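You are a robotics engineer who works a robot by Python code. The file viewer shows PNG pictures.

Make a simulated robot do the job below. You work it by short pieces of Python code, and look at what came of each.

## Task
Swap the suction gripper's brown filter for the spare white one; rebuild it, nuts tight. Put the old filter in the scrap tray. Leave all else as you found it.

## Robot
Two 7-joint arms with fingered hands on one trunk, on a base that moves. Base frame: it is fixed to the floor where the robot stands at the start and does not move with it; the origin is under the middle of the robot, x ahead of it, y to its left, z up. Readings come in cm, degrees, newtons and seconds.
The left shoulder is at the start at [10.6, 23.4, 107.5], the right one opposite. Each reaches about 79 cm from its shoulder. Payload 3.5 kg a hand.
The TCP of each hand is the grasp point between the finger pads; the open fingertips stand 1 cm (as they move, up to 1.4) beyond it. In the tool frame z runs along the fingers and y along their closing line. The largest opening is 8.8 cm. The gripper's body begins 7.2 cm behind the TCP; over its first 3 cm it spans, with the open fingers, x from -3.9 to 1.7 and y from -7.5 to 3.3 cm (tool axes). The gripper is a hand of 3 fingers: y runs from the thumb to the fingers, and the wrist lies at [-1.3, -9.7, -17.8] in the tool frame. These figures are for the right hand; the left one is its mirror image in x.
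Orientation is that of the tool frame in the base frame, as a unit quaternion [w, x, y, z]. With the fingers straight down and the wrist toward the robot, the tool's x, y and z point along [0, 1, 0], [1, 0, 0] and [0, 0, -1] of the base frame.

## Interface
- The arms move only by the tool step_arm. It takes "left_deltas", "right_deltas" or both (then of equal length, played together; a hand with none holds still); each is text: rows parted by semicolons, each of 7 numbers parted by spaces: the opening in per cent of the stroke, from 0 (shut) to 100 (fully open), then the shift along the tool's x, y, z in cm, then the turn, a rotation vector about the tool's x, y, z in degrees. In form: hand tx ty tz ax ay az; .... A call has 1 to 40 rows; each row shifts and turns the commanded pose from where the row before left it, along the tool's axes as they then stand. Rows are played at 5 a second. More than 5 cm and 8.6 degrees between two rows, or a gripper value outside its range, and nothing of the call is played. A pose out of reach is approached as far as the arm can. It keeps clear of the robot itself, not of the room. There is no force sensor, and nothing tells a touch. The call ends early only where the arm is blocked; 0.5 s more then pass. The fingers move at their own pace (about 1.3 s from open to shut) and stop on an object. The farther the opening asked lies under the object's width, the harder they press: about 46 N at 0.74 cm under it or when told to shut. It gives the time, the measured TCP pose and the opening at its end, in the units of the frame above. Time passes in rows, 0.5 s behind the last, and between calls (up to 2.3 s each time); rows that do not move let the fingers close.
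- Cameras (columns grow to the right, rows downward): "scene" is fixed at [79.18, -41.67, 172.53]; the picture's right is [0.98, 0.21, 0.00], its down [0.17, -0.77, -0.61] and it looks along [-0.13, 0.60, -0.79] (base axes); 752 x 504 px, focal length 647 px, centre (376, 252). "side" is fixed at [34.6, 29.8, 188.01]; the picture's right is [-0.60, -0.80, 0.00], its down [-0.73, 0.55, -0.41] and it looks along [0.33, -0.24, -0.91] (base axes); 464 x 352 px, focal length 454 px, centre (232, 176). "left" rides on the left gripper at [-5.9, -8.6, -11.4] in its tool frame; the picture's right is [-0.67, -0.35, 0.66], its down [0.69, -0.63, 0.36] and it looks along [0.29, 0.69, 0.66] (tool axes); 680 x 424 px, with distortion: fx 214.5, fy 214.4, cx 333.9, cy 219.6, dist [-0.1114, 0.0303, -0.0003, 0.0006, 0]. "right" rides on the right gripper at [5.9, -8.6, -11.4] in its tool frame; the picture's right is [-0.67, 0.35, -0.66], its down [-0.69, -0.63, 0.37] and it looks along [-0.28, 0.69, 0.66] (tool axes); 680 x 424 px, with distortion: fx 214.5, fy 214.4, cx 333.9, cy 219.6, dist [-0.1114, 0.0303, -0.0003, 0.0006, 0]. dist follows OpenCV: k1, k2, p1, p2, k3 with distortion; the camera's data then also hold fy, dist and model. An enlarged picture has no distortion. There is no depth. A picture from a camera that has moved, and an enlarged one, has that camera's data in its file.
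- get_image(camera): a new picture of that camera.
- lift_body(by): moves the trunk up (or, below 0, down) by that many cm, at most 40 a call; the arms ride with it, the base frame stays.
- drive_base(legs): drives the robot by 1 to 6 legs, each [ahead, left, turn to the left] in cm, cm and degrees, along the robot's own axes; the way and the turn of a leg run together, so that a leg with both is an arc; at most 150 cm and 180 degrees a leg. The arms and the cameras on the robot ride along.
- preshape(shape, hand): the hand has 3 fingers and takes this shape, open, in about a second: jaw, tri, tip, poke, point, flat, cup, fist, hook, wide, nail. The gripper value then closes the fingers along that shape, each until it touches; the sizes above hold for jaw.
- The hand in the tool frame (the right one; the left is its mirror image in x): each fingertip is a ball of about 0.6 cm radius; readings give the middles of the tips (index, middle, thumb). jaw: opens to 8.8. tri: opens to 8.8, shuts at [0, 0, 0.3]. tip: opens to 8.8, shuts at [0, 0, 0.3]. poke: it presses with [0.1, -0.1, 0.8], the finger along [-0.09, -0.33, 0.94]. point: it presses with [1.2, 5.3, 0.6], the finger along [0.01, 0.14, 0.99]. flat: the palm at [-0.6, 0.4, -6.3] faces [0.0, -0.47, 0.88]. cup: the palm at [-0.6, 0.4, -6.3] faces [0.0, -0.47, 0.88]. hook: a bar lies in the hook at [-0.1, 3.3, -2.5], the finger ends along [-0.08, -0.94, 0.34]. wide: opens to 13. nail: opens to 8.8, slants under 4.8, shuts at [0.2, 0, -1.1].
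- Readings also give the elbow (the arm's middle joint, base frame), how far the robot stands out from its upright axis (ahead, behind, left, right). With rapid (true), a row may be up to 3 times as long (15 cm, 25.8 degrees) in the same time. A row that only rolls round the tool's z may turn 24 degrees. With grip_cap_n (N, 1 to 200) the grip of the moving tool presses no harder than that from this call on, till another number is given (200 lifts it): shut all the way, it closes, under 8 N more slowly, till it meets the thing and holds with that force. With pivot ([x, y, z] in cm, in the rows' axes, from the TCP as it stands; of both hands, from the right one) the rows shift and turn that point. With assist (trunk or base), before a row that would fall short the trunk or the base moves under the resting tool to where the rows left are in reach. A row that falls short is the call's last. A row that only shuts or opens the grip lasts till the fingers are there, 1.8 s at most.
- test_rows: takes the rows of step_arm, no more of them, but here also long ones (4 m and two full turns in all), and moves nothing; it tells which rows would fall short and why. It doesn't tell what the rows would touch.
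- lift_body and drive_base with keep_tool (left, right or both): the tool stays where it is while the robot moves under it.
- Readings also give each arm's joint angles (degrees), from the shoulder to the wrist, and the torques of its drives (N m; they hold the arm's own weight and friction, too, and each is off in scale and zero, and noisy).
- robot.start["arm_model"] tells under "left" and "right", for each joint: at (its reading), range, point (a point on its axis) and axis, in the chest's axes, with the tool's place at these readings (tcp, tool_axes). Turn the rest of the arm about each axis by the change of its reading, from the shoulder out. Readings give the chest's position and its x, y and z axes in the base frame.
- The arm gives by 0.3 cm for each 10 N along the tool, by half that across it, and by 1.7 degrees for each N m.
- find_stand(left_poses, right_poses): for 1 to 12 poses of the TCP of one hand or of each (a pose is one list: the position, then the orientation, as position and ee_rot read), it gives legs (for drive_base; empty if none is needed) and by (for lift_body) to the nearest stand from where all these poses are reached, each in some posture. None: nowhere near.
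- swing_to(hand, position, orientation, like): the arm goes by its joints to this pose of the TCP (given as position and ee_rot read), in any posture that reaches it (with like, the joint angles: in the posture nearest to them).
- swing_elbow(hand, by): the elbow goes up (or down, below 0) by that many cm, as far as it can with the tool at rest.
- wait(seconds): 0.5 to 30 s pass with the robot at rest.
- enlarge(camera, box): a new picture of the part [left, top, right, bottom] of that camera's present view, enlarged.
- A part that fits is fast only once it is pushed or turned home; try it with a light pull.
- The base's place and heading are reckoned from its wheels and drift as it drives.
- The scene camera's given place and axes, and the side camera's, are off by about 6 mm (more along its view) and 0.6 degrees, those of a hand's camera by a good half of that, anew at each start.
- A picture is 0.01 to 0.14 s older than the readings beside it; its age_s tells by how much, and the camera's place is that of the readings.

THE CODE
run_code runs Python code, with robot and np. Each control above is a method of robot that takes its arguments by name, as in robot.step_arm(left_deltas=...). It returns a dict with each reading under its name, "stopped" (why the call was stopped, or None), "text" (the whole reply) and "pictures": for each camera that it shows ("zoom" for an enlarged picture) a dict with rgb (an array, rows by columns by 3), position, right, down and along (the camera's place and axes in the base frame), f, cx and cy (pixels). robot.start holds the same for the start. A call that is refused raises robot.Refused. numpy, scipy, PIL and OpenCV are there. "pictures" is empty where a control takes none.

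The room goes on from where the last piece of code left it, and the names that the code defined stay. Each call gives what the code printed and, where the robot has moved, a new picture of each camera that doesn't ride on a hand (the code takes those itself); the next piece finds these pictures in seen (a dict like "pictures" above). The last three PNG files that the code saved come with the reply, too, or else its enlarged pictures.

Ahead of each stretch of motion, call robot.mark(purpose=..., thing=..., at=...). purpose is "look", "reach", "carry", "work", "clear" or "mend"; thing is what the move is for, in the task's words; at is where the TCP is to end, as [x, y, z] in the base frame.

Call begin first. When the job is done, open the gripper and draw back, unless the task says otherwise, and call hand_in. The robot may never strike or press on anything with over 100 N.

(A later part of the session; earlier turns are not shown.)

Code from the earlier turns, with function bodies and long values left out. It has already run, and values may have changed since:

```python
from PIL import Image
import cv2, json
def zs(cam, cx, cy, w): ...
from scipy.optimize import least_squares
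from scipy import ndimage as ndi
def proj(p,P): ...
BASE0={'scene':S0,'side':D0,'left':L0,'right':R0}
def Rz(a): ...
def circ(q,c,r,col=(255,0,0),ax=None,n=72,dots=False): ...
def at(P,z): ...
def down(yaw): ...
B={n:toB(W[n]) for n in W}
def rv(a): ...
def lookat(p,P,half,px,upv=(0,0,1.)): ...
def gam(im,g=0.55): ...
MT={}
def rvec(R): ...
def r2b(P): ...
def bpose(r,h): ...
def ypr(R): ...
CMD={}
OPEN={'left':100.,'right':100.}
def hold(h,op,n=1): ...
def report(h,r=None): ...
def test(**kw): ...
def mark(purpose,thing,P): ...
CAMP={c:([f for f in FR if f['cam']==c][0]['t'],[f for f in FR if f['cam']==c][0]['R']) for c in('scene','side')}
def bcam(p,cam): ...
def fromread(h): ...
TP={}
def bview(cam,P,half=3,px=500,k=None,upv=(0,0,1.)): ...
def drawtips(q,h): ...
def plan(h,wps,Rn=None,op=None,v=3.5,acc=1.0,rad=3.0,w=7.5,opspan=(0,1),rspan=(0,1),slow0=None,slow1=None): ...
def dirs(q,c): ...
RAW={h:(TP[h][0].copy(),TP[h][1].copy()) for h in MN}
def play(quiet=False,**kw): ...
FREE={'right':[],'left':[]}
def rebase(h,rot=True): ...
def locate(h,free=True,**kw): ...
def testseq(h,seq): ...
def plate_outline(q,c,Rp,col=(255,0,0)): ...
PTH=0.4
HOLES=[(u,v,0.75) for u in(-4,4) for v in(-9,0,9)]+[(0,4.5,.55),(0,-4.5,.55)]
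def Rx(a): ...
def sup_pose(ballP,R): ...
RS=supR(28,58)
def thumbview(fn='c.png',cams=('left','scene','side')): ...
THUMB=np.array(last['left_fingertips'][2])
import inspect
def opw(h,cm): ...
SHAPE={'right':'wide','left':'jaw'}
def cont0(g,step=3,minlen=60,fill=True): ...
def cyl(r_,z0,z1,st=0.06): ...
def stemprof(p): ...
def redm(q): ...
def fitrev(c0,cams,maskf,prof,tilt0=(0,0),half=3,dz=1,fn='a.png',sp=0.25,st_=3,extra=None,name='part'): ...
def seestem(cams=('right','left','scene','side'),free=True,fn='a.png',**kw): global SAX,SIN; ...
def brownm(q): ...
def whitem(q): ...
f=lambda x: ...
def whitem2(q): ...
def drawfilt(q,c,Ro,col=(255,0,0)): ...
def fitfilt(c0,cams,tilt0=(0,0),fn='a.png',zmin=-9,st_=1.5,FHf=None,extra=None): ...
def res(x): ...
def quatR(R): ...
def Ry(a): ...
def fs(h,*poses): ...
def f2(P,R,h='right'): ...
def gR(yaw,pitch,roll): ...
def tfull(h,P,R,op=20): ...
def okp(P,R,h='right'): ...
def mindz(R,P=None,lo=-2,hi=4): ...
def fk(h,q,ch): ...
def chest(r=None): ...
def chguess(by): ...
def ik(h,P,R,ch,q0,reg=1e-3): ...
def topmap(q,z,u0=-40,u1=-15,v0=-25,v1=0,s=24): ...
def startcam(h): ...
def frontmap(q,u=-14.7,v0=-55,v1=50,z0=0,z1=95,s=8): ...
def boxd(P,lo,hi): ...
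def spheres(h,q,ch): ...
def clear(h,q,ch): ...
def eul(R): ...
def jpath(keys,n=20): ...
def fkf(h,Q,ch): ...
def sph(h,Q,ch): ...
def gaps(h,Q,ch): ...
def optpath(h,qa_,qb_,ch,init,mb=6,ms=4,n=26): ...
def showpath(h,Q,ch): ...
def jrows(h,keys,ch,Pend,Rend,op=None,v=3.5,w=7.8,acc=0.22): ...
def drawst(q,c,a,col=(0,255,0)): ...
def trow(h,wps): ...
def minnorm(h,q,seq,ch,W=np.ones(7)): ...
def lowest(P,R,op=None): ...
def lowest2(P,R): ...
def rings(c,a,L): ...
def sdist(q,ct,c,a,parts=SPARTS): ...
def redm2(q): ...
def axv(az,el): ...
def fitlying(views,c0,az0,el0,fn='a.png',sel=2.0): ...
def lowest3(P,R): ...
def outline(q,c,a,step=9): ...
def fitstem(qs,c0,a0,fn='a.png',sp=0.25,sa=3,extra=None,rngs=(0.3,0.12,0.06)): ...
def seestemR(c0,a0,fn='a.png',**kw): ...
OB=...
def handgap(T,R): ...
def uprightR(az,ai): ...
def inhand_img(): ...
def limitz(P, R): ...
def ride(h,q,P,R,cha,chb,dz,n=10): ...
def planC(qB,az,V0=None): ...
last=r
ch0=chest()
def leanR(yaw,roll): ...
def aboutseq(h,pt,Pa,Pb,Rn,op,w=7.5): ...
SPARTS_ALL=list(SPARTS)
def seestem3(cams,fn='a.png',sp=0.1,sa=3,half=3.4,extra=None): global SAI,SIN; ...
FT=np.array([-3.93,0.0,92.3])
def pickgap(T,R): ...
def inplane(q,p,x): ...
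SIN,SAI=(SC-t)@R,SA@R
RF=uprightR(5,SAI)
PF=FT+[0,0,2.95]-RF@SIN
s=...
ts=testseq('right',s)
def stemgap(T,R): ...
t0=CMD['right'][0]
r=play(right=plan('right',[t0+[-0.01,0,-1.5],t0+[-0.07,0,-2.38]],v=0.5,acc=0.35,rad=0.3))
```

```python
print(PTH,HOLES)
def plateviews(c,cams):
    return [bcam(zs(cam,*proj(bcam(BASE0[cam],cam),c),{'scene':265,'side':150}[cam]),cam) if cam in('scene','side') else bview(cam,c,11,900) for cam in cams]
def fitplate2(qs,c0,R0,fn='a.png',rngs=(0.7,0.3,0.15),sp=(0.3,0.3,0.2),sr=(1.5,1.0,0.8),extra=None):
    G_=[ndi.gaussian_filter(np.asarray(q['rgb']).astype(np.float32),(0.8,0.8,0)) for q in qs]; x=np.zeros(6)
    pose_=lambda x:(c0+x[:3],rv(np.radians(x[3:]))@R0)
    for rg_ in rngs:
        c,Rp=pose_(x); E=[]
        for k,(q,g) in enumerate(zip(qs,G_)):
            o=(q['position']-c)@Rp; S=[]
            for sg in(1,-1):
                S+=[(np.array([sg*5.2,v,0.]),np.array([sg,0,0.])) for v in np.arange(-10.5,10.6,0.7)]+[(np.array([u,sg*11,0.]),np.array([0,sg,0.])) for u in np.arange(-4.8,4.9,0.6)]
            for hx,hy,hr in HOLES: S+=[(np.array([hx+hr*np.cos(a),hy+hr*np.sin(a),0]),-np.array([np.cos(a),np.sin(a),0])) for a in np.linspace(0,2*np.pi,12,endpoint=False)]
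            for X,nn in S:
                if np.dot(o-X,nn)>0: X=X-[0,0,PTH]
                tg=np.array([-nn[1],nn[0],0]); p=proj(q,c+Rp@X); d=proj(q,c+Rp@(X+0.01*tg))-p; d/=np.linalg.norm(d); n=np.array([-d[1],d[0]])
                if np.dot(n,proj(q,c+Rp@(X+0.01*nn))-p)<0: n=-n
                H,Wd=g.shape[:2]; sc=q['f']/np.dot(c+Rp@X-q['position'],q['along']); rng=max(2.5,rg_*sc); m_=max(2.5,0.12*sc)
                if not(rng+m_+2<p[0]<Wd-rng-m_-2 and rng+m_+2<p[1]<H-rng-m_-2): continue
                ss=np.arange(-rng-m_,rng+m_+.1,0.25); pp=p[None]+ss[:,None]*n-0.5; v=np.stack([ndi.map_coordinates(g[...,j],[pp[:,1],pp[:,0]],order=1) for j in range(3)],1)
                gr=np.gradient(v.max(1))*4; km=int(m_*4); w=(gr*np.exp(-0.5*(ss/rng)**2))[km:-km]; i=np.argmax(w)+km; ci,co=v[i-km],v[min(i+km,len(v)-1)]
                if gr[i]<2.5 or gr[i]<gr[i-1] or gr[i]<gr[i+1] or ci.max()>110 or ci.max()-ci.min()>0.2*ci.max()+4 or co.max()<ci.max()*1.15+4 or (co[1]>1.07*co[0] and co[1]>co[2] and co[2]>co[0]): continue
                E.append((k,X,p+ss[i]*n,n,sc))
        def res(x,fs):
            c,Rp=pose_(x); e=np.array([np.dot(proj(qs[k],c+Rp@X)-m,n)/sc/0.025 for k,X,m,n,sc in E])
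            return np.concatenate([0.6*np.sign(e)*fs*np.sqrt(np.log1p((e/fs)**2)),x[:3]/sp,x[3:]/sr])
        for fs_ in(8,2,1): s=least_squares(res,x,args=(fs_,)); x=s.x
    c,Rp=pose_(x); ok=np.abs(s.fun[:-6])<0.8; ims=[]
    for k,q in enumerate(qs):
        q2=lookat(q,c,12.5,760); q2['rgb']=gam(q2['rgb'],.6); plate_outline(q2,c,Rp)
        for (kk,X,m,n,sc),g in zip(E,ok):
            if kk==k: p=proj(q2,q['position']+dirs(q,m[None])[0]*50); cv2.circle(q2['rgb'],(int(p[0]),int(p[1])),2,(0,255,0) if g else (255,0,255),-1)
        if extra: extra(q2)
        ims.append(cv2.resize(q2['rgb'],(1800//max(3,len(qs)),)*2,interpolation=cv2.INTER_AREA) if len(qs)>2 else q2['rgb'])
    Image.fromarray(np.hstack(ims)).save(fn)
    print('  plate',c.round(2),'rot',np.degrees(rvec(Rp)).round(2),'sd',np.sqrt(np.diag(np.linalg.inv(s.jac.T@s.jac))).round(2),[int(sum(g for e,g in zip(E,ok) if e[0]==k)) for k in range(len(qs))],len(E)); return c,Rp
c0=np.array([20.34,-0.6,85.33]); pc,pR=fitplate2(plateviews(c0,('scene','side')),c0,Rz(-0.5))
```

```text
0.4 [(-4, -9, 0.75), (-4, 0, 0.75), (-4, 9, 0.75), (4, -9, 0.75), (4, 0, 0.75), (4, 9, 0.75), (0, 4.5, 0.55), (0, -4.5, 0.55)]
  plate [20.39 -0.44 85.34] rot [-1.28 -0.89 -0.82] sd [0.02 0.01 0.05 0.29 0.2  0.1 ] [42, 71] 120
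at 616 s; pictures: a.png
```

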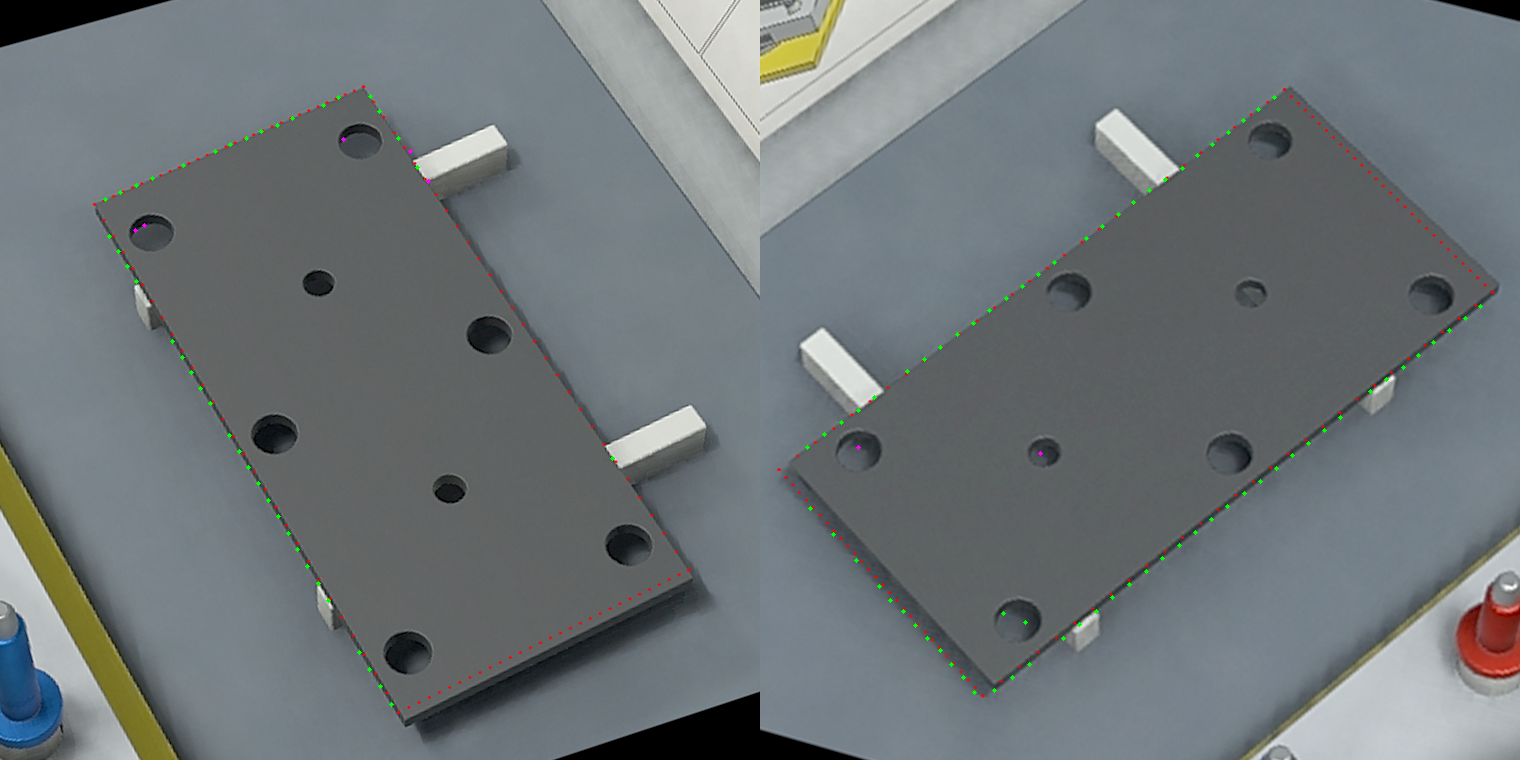

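```python
src=inspect.getsource(fitplate2)
i0=src.index("                if np.dot(o-X,nn)>0"); i1=src.index("                tg=np.array")
src=src[:i0]+src[i1:]
i0=src.index("                gr=np.gradient"); i1=src.index("        def res(x,fs)")
src=src[:i0]+'''                km=int(m_*4); ci=np.median(v[:km],0); dev=np.abs(v-ci).max(1); thr=max(4.5,0.09*ci.max())
                if ci.max()>125 or ci.max()<18 or ci.max()-ci.min()>0.16*ci.max()+3 or dev[:km].max()>thr*0.8: continue
                j=np.nonzero(dev>thr)[0]
                if not len(j) or j[0]>len(v)-km: continue
                j=j[0]; w_=max(8,int(0.07*sc*4)); pk=dev[j:j+w_].max(); i=j
                while dev[i]<pk/2: i+=1
                while i>0 and dev[i-1]>pk/2: i-=1
                E.append((k,X,p+(ss[i]-0.125)*n,n,sc))
'''+src[i1:]
src=src.replace('ss=np.arange(-rng-m_,rng+m_+.1,0.25)','ss=np.arange(-min(rng,0.3*sc if abs(X[0])<5.1 and abs(X[1])<10.9 else rng)-m_,rng+m_+.1,0.25)')
exec(src); FP2SRC=src
c0=np.array([20.34,-0.6,85.33]); pc,pR=fitplate2(plateviews(c0,('scene','side')),c0,Rz(-0.5))
```

```text
plate [20.32 -0.76 85.58] rot [-0.05  0.23 -0.39] sd [0.   0.   0.01 0.06 0.11 0.04] [190, 174] 369
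at 616 s; pictures: a.png
```

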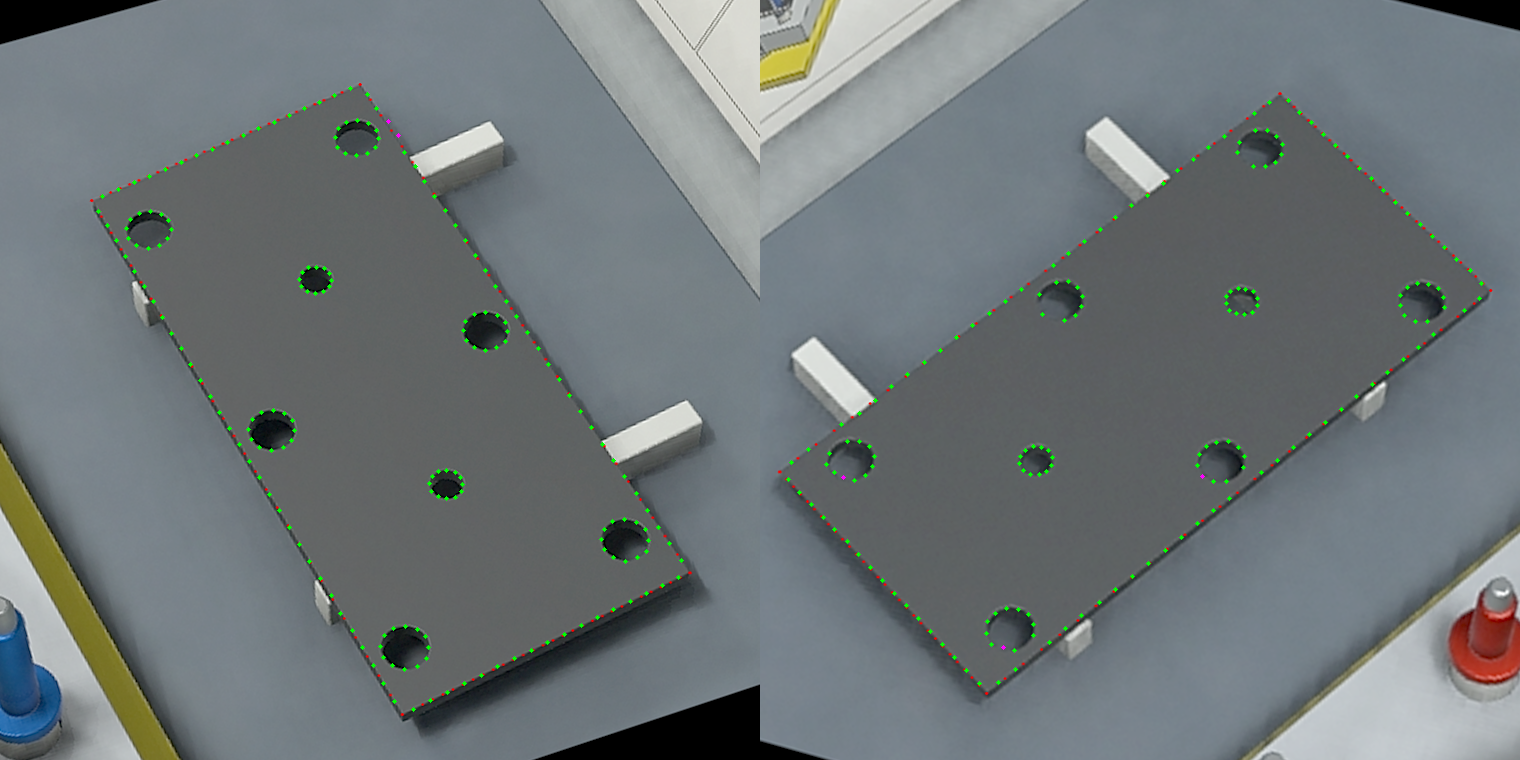

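```python
PTH=0.5; PC0,PR0=pc.copy(),Rz(-0.39); print(THUMB,RS)
rebase('right'); t0=CMD['right'][0].copy()
mark('clear','near red stem',t0+[0,0,6])
r=play(right=hold('right',32),quiet=True)
GV=-3.55; RW=Rz(-0.39)@down(0)@Rx(0.6); PW=PC0+PR0@[0.05,GV,0]
print('tip heights',[(RW@np.array(T_))[2].round(2) for T_ in([0.46,5.36,0.05],[-0.86,5.3,0.15],[0,-5.6,-0.1])])
sr=plan('right',[t0+[0,0.3,6.3],at(PW,101),at(PW,90)],RW,v=3.5,acc=0.7,rad=[2.5,8],slow0=(1.5,0.9),rspan=(0.12,0.85))
FREE['left']=[]; locate('left'); rebase('left')
BL=PC0+PR0@[0,11,0]; PL=sup_pose(at(BL,86.0)+[-0.5,2.6,0],RS)
sl=plan('left',[[12,20,100],PL+[-1.5,2,4],PL],RS,op=100,v=3.3,acc=0.7,rad=[8,3],rspan=(0.05,0.8),opspan=(0.1,0.7))
print(len(sr),len(sl),test(right=sr),test(left=sl),min(handgap(x[1],x[2]) for x in sr))
QL=minnorm('left',last['left_joint angles'],sl,ch0); print(QL[-1].round(0),fk('left',QL[-1],ch0)[2][3].round(0))
```

```text
[-0.03 -4.96  0.11] [[-0.092  0.913  0.398]
 [ 0.542  0.381 -0.749]
 [-0.835  0.147 -0.53 ]]
tip heights [np.float64(-0.11), np.float64(-0.21), np.float64(0.16)]
  left see: 0/0 pts 7/7 edges rms 0.05 sd 0.159 tcp [ -8.07  22.16 102.89] [-45.02  -0.06  -0.03] vs read [-0.03  0.   -0.03] vs cmd [-0.07  0.16 -0.11]
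16 26 ok ok (np.float64(3.3067922682824085), '(0, 4.5)[ 0.  3. -3.]')
[ 51.  38. -52.  62.  19. -10. 111.] [-17.  36. 102.]
at 618 s; pictures: scene, side, 4199_zoom.png, 4200_zoom.png, 4201_zoom.png
```

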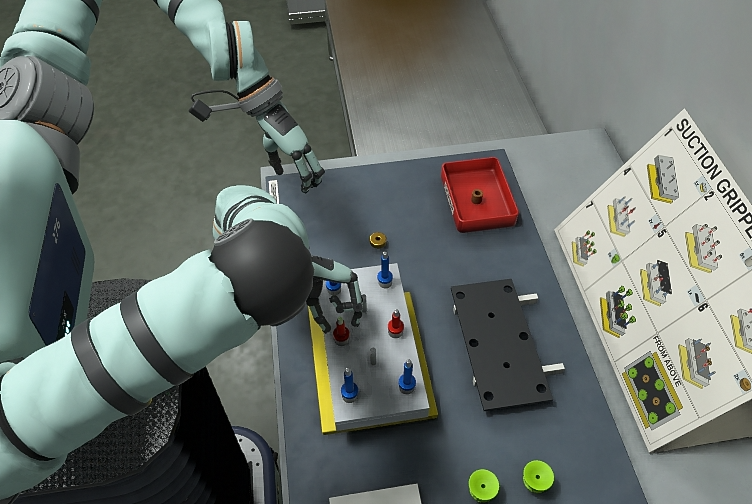

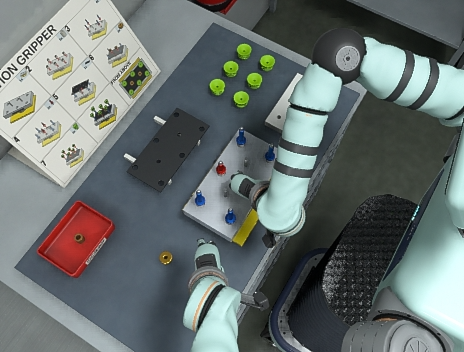

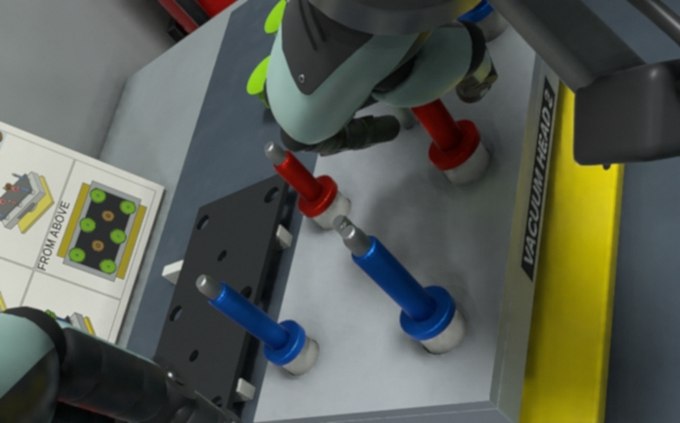

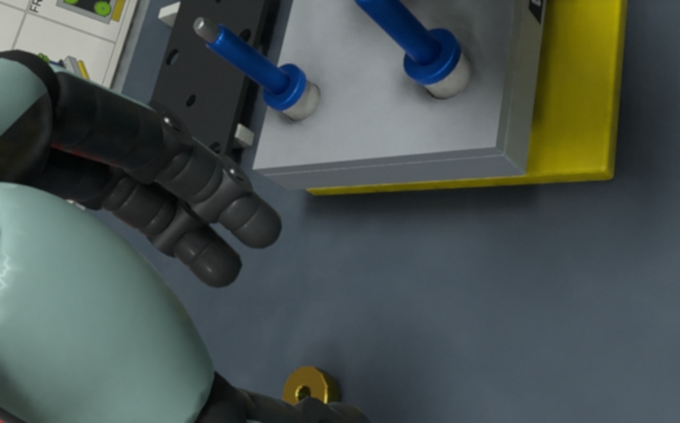

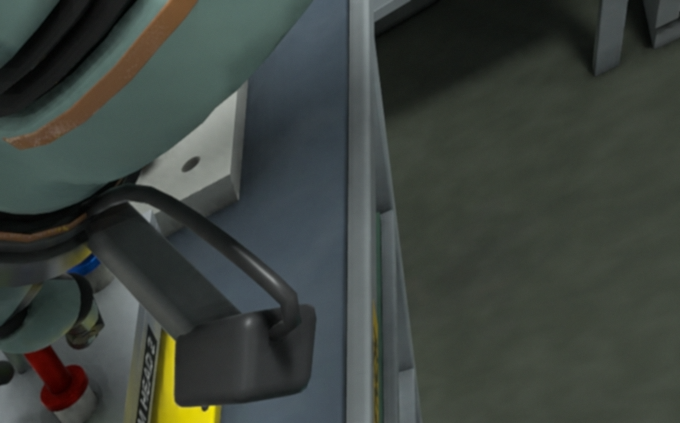

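```python
RW=Rz(-0.39)@down(0)@Rx(-2.0)
sr=plan('right',[t0+[0,0.3,6.3],at(PW,101),at(PW,89.5)],RW,v=3.2,acc=0.6,rad=[2.5,8],slow0=(1.5,0.9),rspan=(0.12,0.85))
mark('reach','black plate',at(PW,84.4))
r=play(right=sr,left=hold('left',OPEN['left'],2)+sl)
r=robot.preshape(shape='wide',hand='right'); last=r; OPEN['right']=100; SHAPE['right']='wide'; report('right'); print(r['right_joint angles'],r['left_joint angles'])
FREE['right']=[]; FREE['left']=[]; locate('right'); locate('left')
def drawboth(q): drawtips(q,'right'); drawtips(q,'left')
pc,pR=fitplate2(plateviews(PC0,('scene','side','right')),PC0,PR0,extra=drawboth)
STEMS={}
SPB=[[(1.17,0),(1.2,-0.04),(1.2,-0.47),(1.17,-0.5)],[(0.6,0),(0.6,4.6),(0.5,4.7)],[(0.42,4.7),(0.42,5.35),(0.26,5.7)]]
for n in('cNL','cFL','cNM','cFM','cNR','cFR'):
    SPARTS=SPARTS_ALL[:3] if 'M' in n else SPB; c0=at(B[n],92.85)
    STEMS[n]=fitstem([bview(cam,c0+[0,0,2],4,500) for cam in('scene','side')],c0,np.array([0,0,1.]),fn='s_%s.png'%n,sp=0.15,sa=1.5)
Image.fromarray(np.vstack([np.hstack([np.asarray(Image.open('s_%s.png'%n).resize((600,300))) for n in row]) for row in(('cFL','cFM','cFR'),('cNL','cNM','cNR'))])).save('b.png')
Image.open('a.png').save('c.png')
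```

```text
left t=623.8 pos [24.39 14.84 86.89] err [0.01 0.01 0.12] ypr [ 22.51 -57.25  -7.85] w 8.08 tips [[-0.51, 4.79, 0.33], [0.89, 4.95, 0.26], [0.04, -5.01, 0.08]] 
right t=623.8 pos [20.43 -3.46 89.46] err [ 0.09  0.85 -0.04] ypr [-0.3  -0.19 -2.09] w 2.75 tips [[0.03, 1.99, 0.4], [-0.74, -0.26, -4.02], [0.03, -2.07, 0.23]] 
right t=625.2 pos [20.43 -3.46 89.45] err [ 0.09  0.85 -0.05] ypr [-0.3  -0.19 -2.09] w 12.82 tips [[0.47, 6.93, -1.08], [-0.94, 6.92, -1.03], [-0.06, -6.98, -1.23]] 
[90.6, 25.1, -91.6, 62.2, -140.9, 62.6, -123.1] [50.4, 38.4, -50.2, 64.9, 20.9, -11.5, 108.4]
  right see: 1/1 pts 2/2 edges rms 0.03 sd 0.047 tcp [20.47 -3.59 89.49] [-0.32 -0.28 -2.12] vs read [ 0.04 -0.13  0.04] vs cmd [ 0.13  0.72 -0.01]
  left see: 0/0 pts 2/2 edges rms 0.02 sd 0.154 tcp [24.42 14.85 86.88] [ 22.42 -57.21  -7.89] vs read [-0.    0.03 -0.02] vs cmd [0.05 0.03 0.11]
  plate [20.31 -0.76 85.59] rot [-0.05  0.37 -0.31] sd [0.01 0.01 0.01 0.07 0.12 0.04] [119, 118, 95] 394
  stem [-4.035  8.932 92.812] axis [-0.001  0.002  1.   ] az 116.5 el 89.9 sd [0.01 0.01 0.01 0.16 0.14] [57, 32]
  stem [ 3.961  9.006 92.812] axis [-0.002  0.003  1.   ] az 119.1 el 89.8 sd [0.01 0.01 0.01 0.16 0.13] [56, 33]
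  stem [-3.95   0.01  92.828] axis [0.005 0.006 1.   ] az 46.2 el 89.6 sd [0.01 0.01 0.01 0.3  0.25] [40, 22]
  stem [ 4.072 -0.014 92.813] axis [-0.001  0.005  1.   ] az 96.4 el 89.7 sd [0.01 0.01 0.02 0.29 0.23] [29, 24]
  stem [-3.929 -9.006 92.788] axis [0.002 0.01  1.   ] az 79.6 el 89.4 sd [0.02 0.01 0.02 0.23 0.24] [11, 28]
  stem [ 4.046 -8.997 92.867] axis [-0.001 -0.002  1.   ] az -114.2 el 89.9 sd [0.01 0.02 0.03 0.22 0.2 ] [3, 34]
at 650 s; pictures: scene, side, s_cFR.png, b.png, c.png
```

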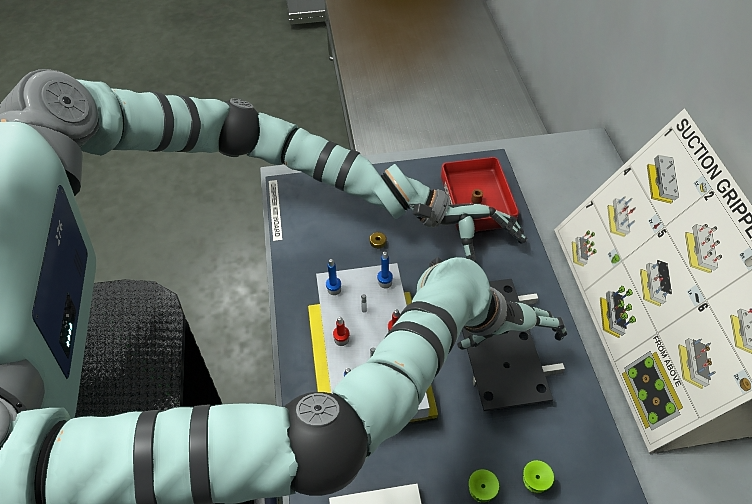

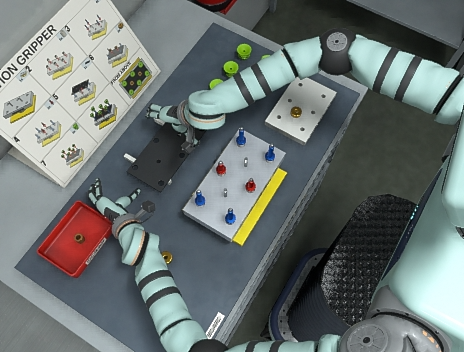

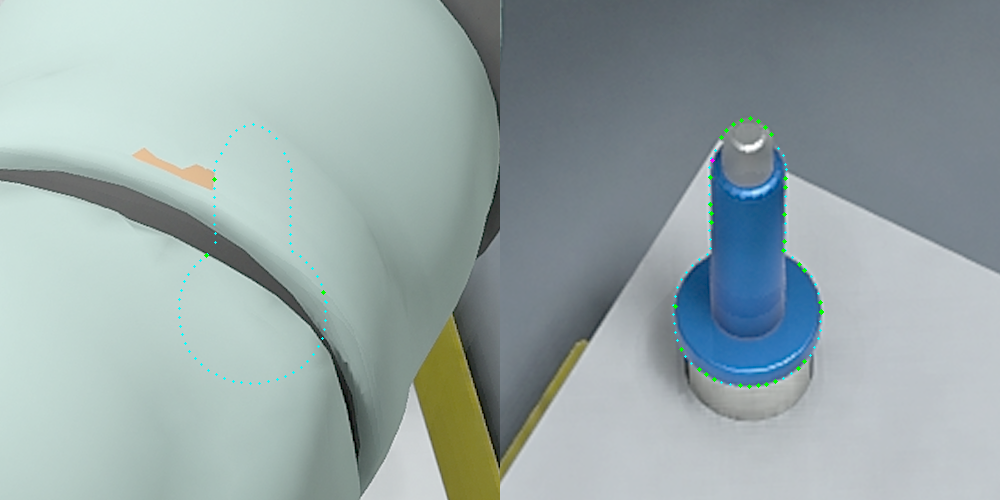

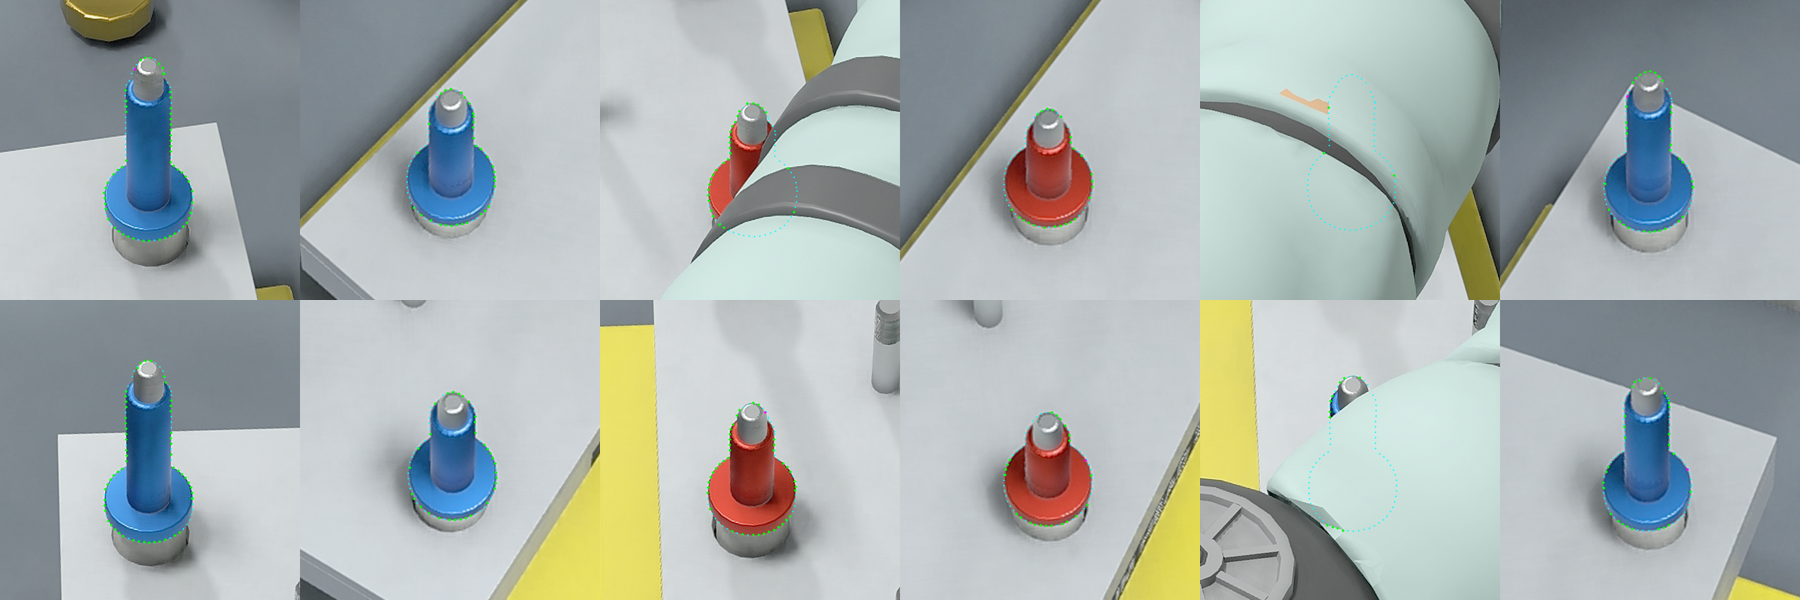

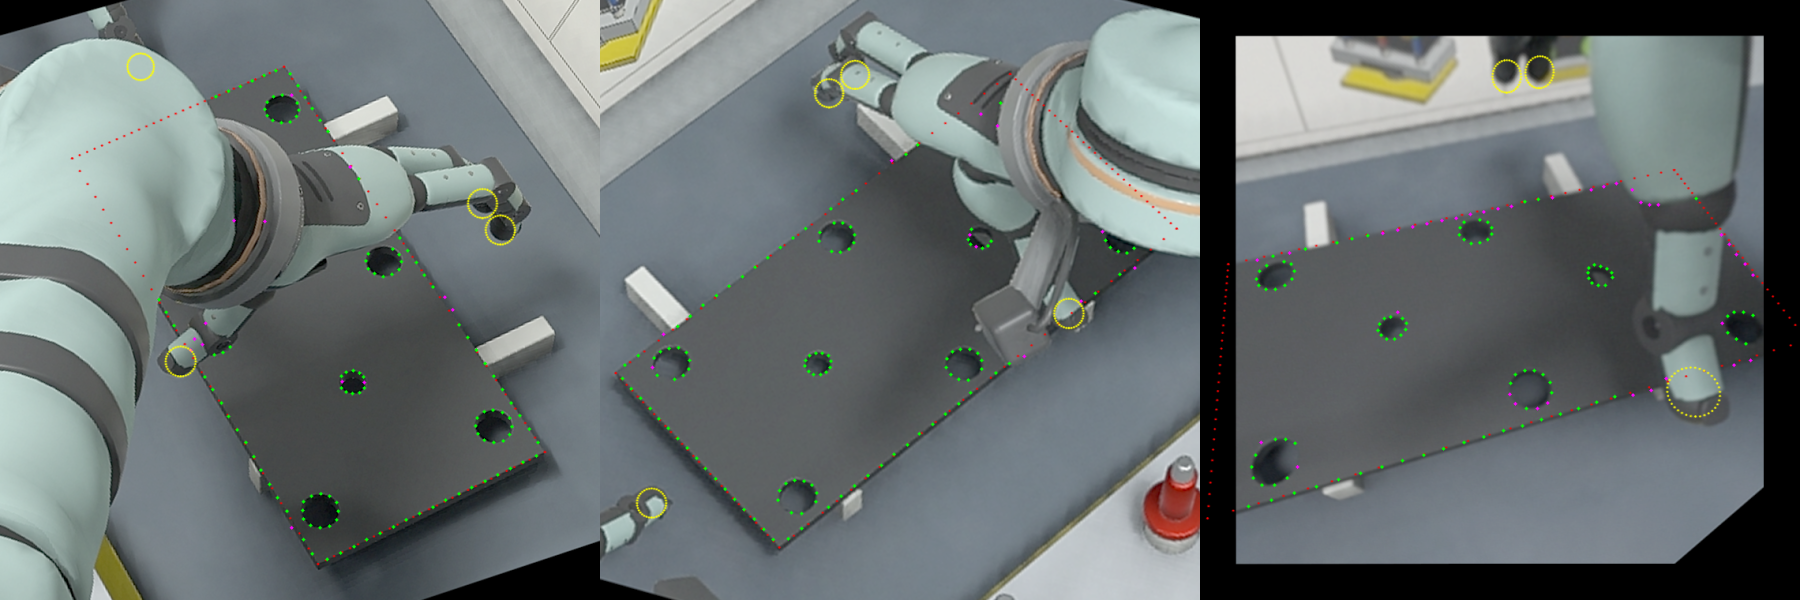

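```python
PC0,PR0=np.array([20.315,-0.76,85.585]),Rz(-0.37)
def handfromplate(h,c=None,Rp=None,fn='a.png'):
    c=PC0 if c is None else c; Rp=PR0 if Rp is None else Rp
    CAMP[h]=fromread(h); t,R=bpose(last,h); c1,R1=fitplate2([bview(h,c+([0,-1,0] if h=='right' else [0,4,0]),11,900)],c,Rp,fn=fn,sr=(0.25,0.25,0.25),sp=(0.15,0.15,0.15),rngs=(0.4,0.2))
    Q=Rp@R1.T; TP[h]=(c+Q@(t-c1),Q@R); CAMP[h]=(TP[h][0]+TP[h][1]@MT[h][0],TP[h][1]@MT[h][1]); print('  ',h,'tcp',TP[h][0].round(2),'vs read',(TP[h][0]-t).round(2)); return TP[h]
handfromplate('right'); handfromplate('left',fn='b.png')
for h in('left','right'): FREE[h]=[(RAW[h],TP[h])]; rebase(h)
```

```text
plate [20.28 -0.63 85.44] rot [ 0.09  0.27 -0.24] sd [0.01 0.01 0.02 0.14 0.16 0.09] [106] 130
   right tcp [20.44 -3.59 89.59] vs read [ 0.01 -0.13  0.15]
  plate [20.26 -0.87 85.52] rot [-0.04  0.2  -0.68] sd [0.02 0.03 0.02 0.1  0.15 0.1 ] [96] 120
   left tcp [24.39 14.96 86.99] vs read [-0.04  0.13  0.09]
at 654 s; pictures: a.png, b.png
```

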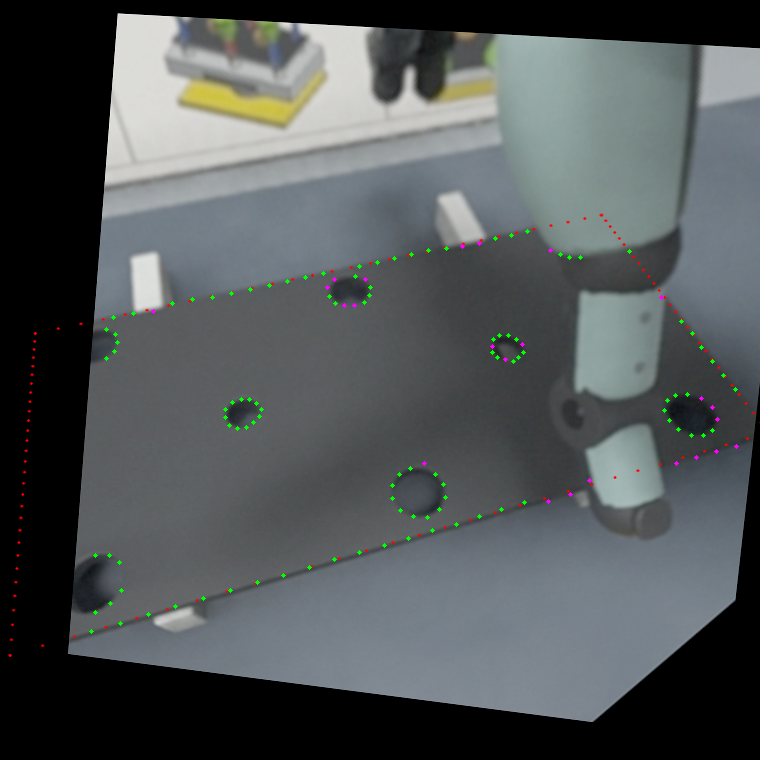

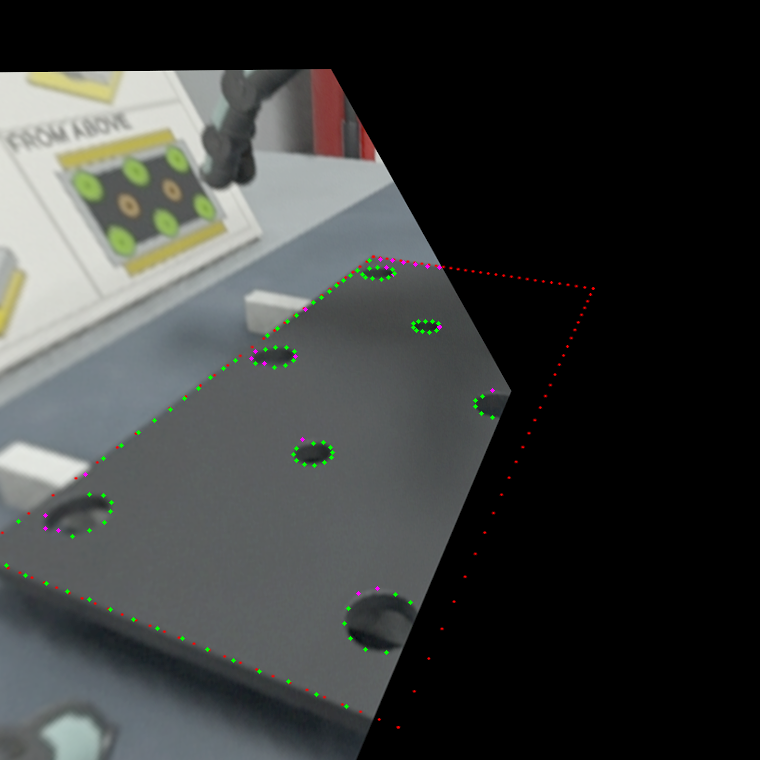

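```python
THUMB=np.array([0.0,-5.0,0.08]); RLs=CMD['left'][1]
PRg=PC0+PR0@[0.08,GV,-1.1]; BLg=PC0+PR0@[0,10.78,-1.32]
sr=plan('right',[PRg+[0,0,2.5],PRg],RW,op=91,v=1.3,acc=0.5,rad=1.5)
sl=plan('left',[sup_pose(BLg+[-0.2,1.1,0.05],RLs),sup_pose(BLg,RLs)],v=0.8,acc=0.4,rad=0.7)
r=play(right=sr,left=sl)
for h in('left','right'): TP[h]=bpose(last,h); CAMP[h]=fromread(h)
handfromplate('right'); handfromplate('left',fn='b.png')
for h in('left','right'):
    t,R=TP[h]; print(h,[((t+R@np.array(T_)-PC0)@PR0).round(2) for T_ in last[h+'_fingertips']])
pc,pR=PC0,PR0; thumbview(cams=('left','side'))
```

```text
left t=658.0 pos [24.86 11.92 84.75] err [-0.05 -0.07 -0.32] ypr [ 22.33 -57.28  -7.56] w 8.08 tips [[-0.51, 4.79, 0.33], [0.89, 4.95, 0.26], [0.04, -5.01, 0.08]] 
right t=658.0 pos [20.34 -4.29 84.51] err [-0.03  0.02  0.02] ypr [-0.3  -0.17 -1.52] w 12.48 tips [[0.45, 6.73, -0.86], [-0.87, 6.77, -0.87], [0.12, -6.73, -0.95]] 
  plate [20.31 -0.81 85.51] rot [-0.18  0.41 -0.21] sd [0.01 0.01 0.02 0.11 0.15 0.1 ] [90] 104
   right tcp [20.35 -4.24 84.58] vs read [0.   0.05 0.07]
  plate [20.2  -0.9  85.42] rot [-0.03  0.3  -0.86] sd [0.02 0.02 0.02 0.1  0.16 0.1 ] [91] 118
   left tcp [24.87 12.1  84.95] vs read [0.   0.18 0.2 ]
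left [array([ 9.01, 14.23,  0.33]), array([ 8.99, 15.11, -0.77]), array([-0.06, 10.9 , -1.45])]
right [array([ 6.75, -3.04,  0.08]), array([ 6.79, -4.36,  0.09]), array([-6.7 , -3.35, -0.28])]
  thumb [20.33 10.14 84.13] in plate [-0.06 10.9  -1.45]
at 663 s; pictures: scene, side, a.png, b.png, c.png
```

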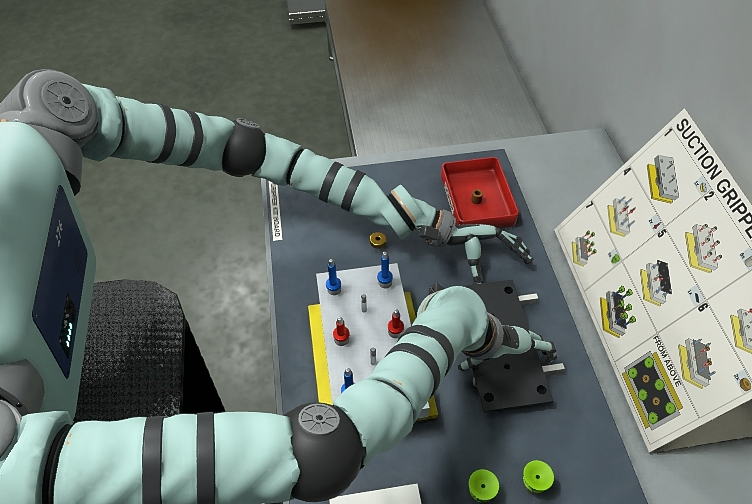

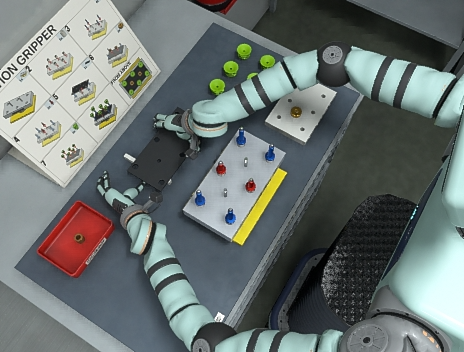

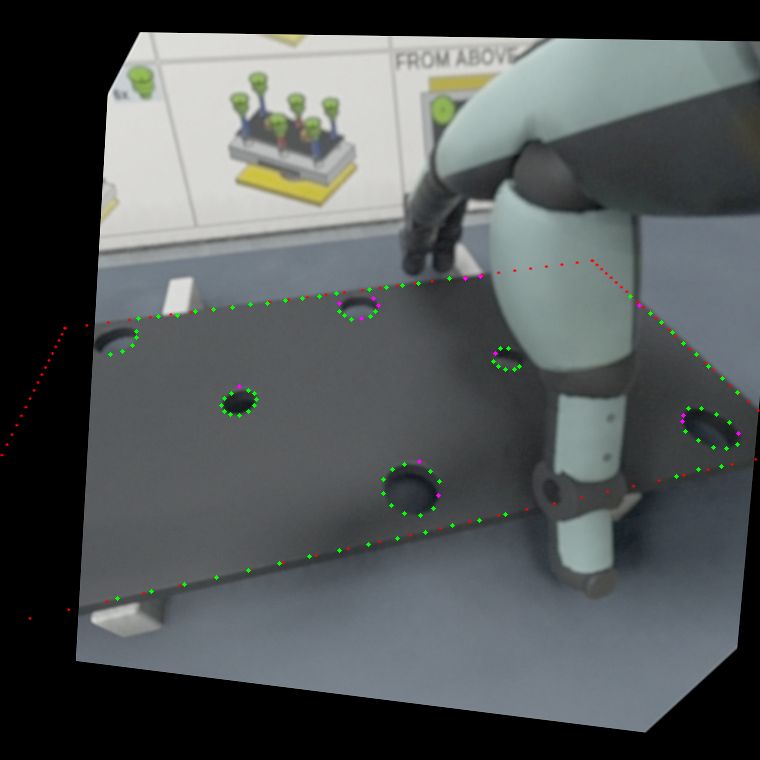

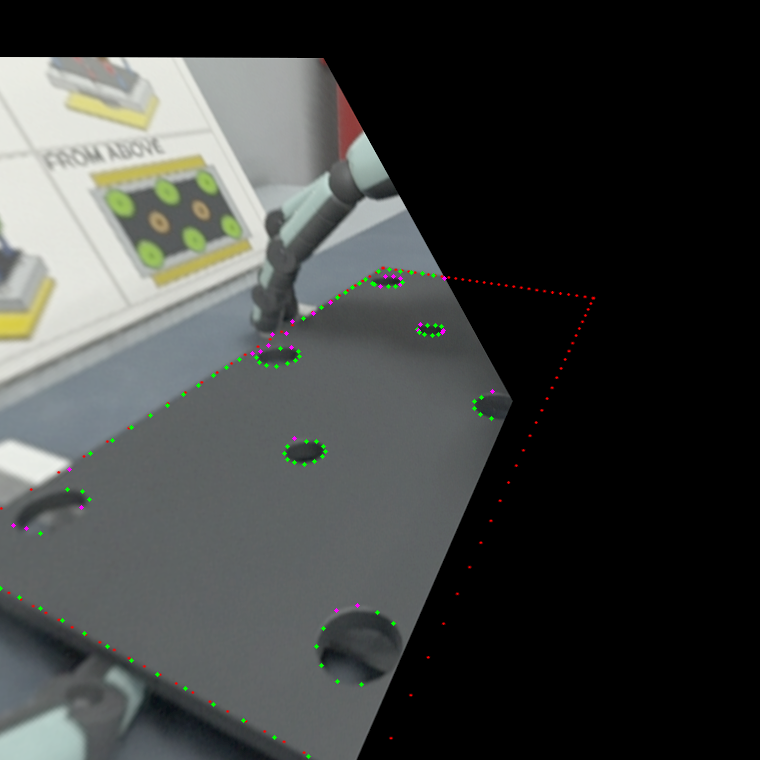

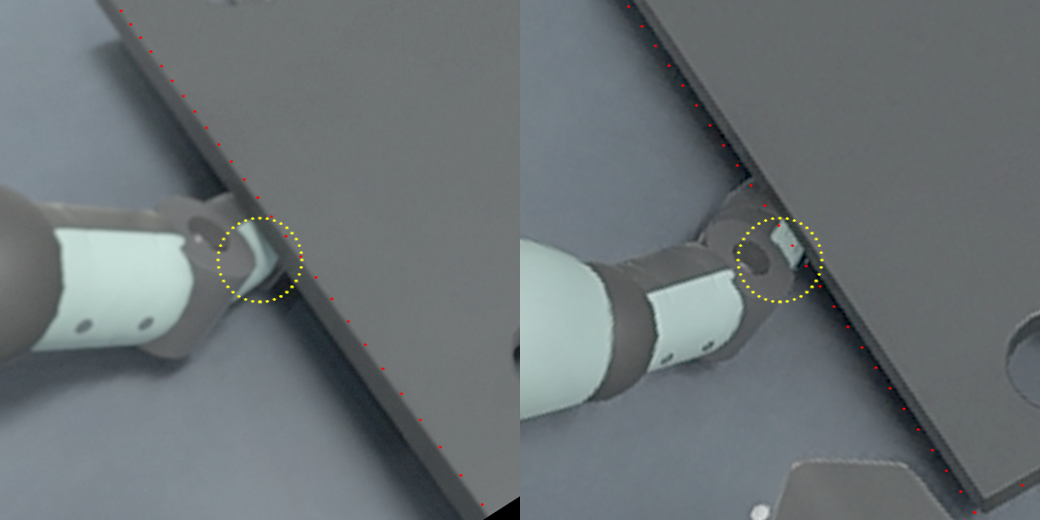

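```python
import inspect
c,R=fitplate2(plateviews(PC0,('scene','side')),PC0,PR0,fn='a.png')
print(c.round(3), np.degrees(rvec(R)).round(2))
pc,pR=c,R
b=thumbview('c.png')
print(TP['left'][0],TP['right'][0], bpose(last,'left')[0], bpose(last,'right')[0])
q=bview('right',PC0+[0,-3,0],9,900); drawtips(q,'right'); plate_outline(q,pc,pR); Image.fromarray(gam(q['rgb'],.6)).save('b.png')
```

```text
plate [20.34 -0.97 85.59] rot [-0.01  0.34 -0.63] sd [0.01 0.01 0.01 0.07 0.15 0.04] [112, 116] 252
[20.344 -0.97  85.591] [-0.01  0.34 -0.63]
  thumb [20.33 10.14 84.13] in plate [-0.13 11.11 -1.46]
[24.868 12.102 84.954] [20.347 -4.24  84.577] [24.864 11.921 84.755] [20.344 -4.291 84.508]
at 664 s; pictures: a.png, c.png, b.png
```

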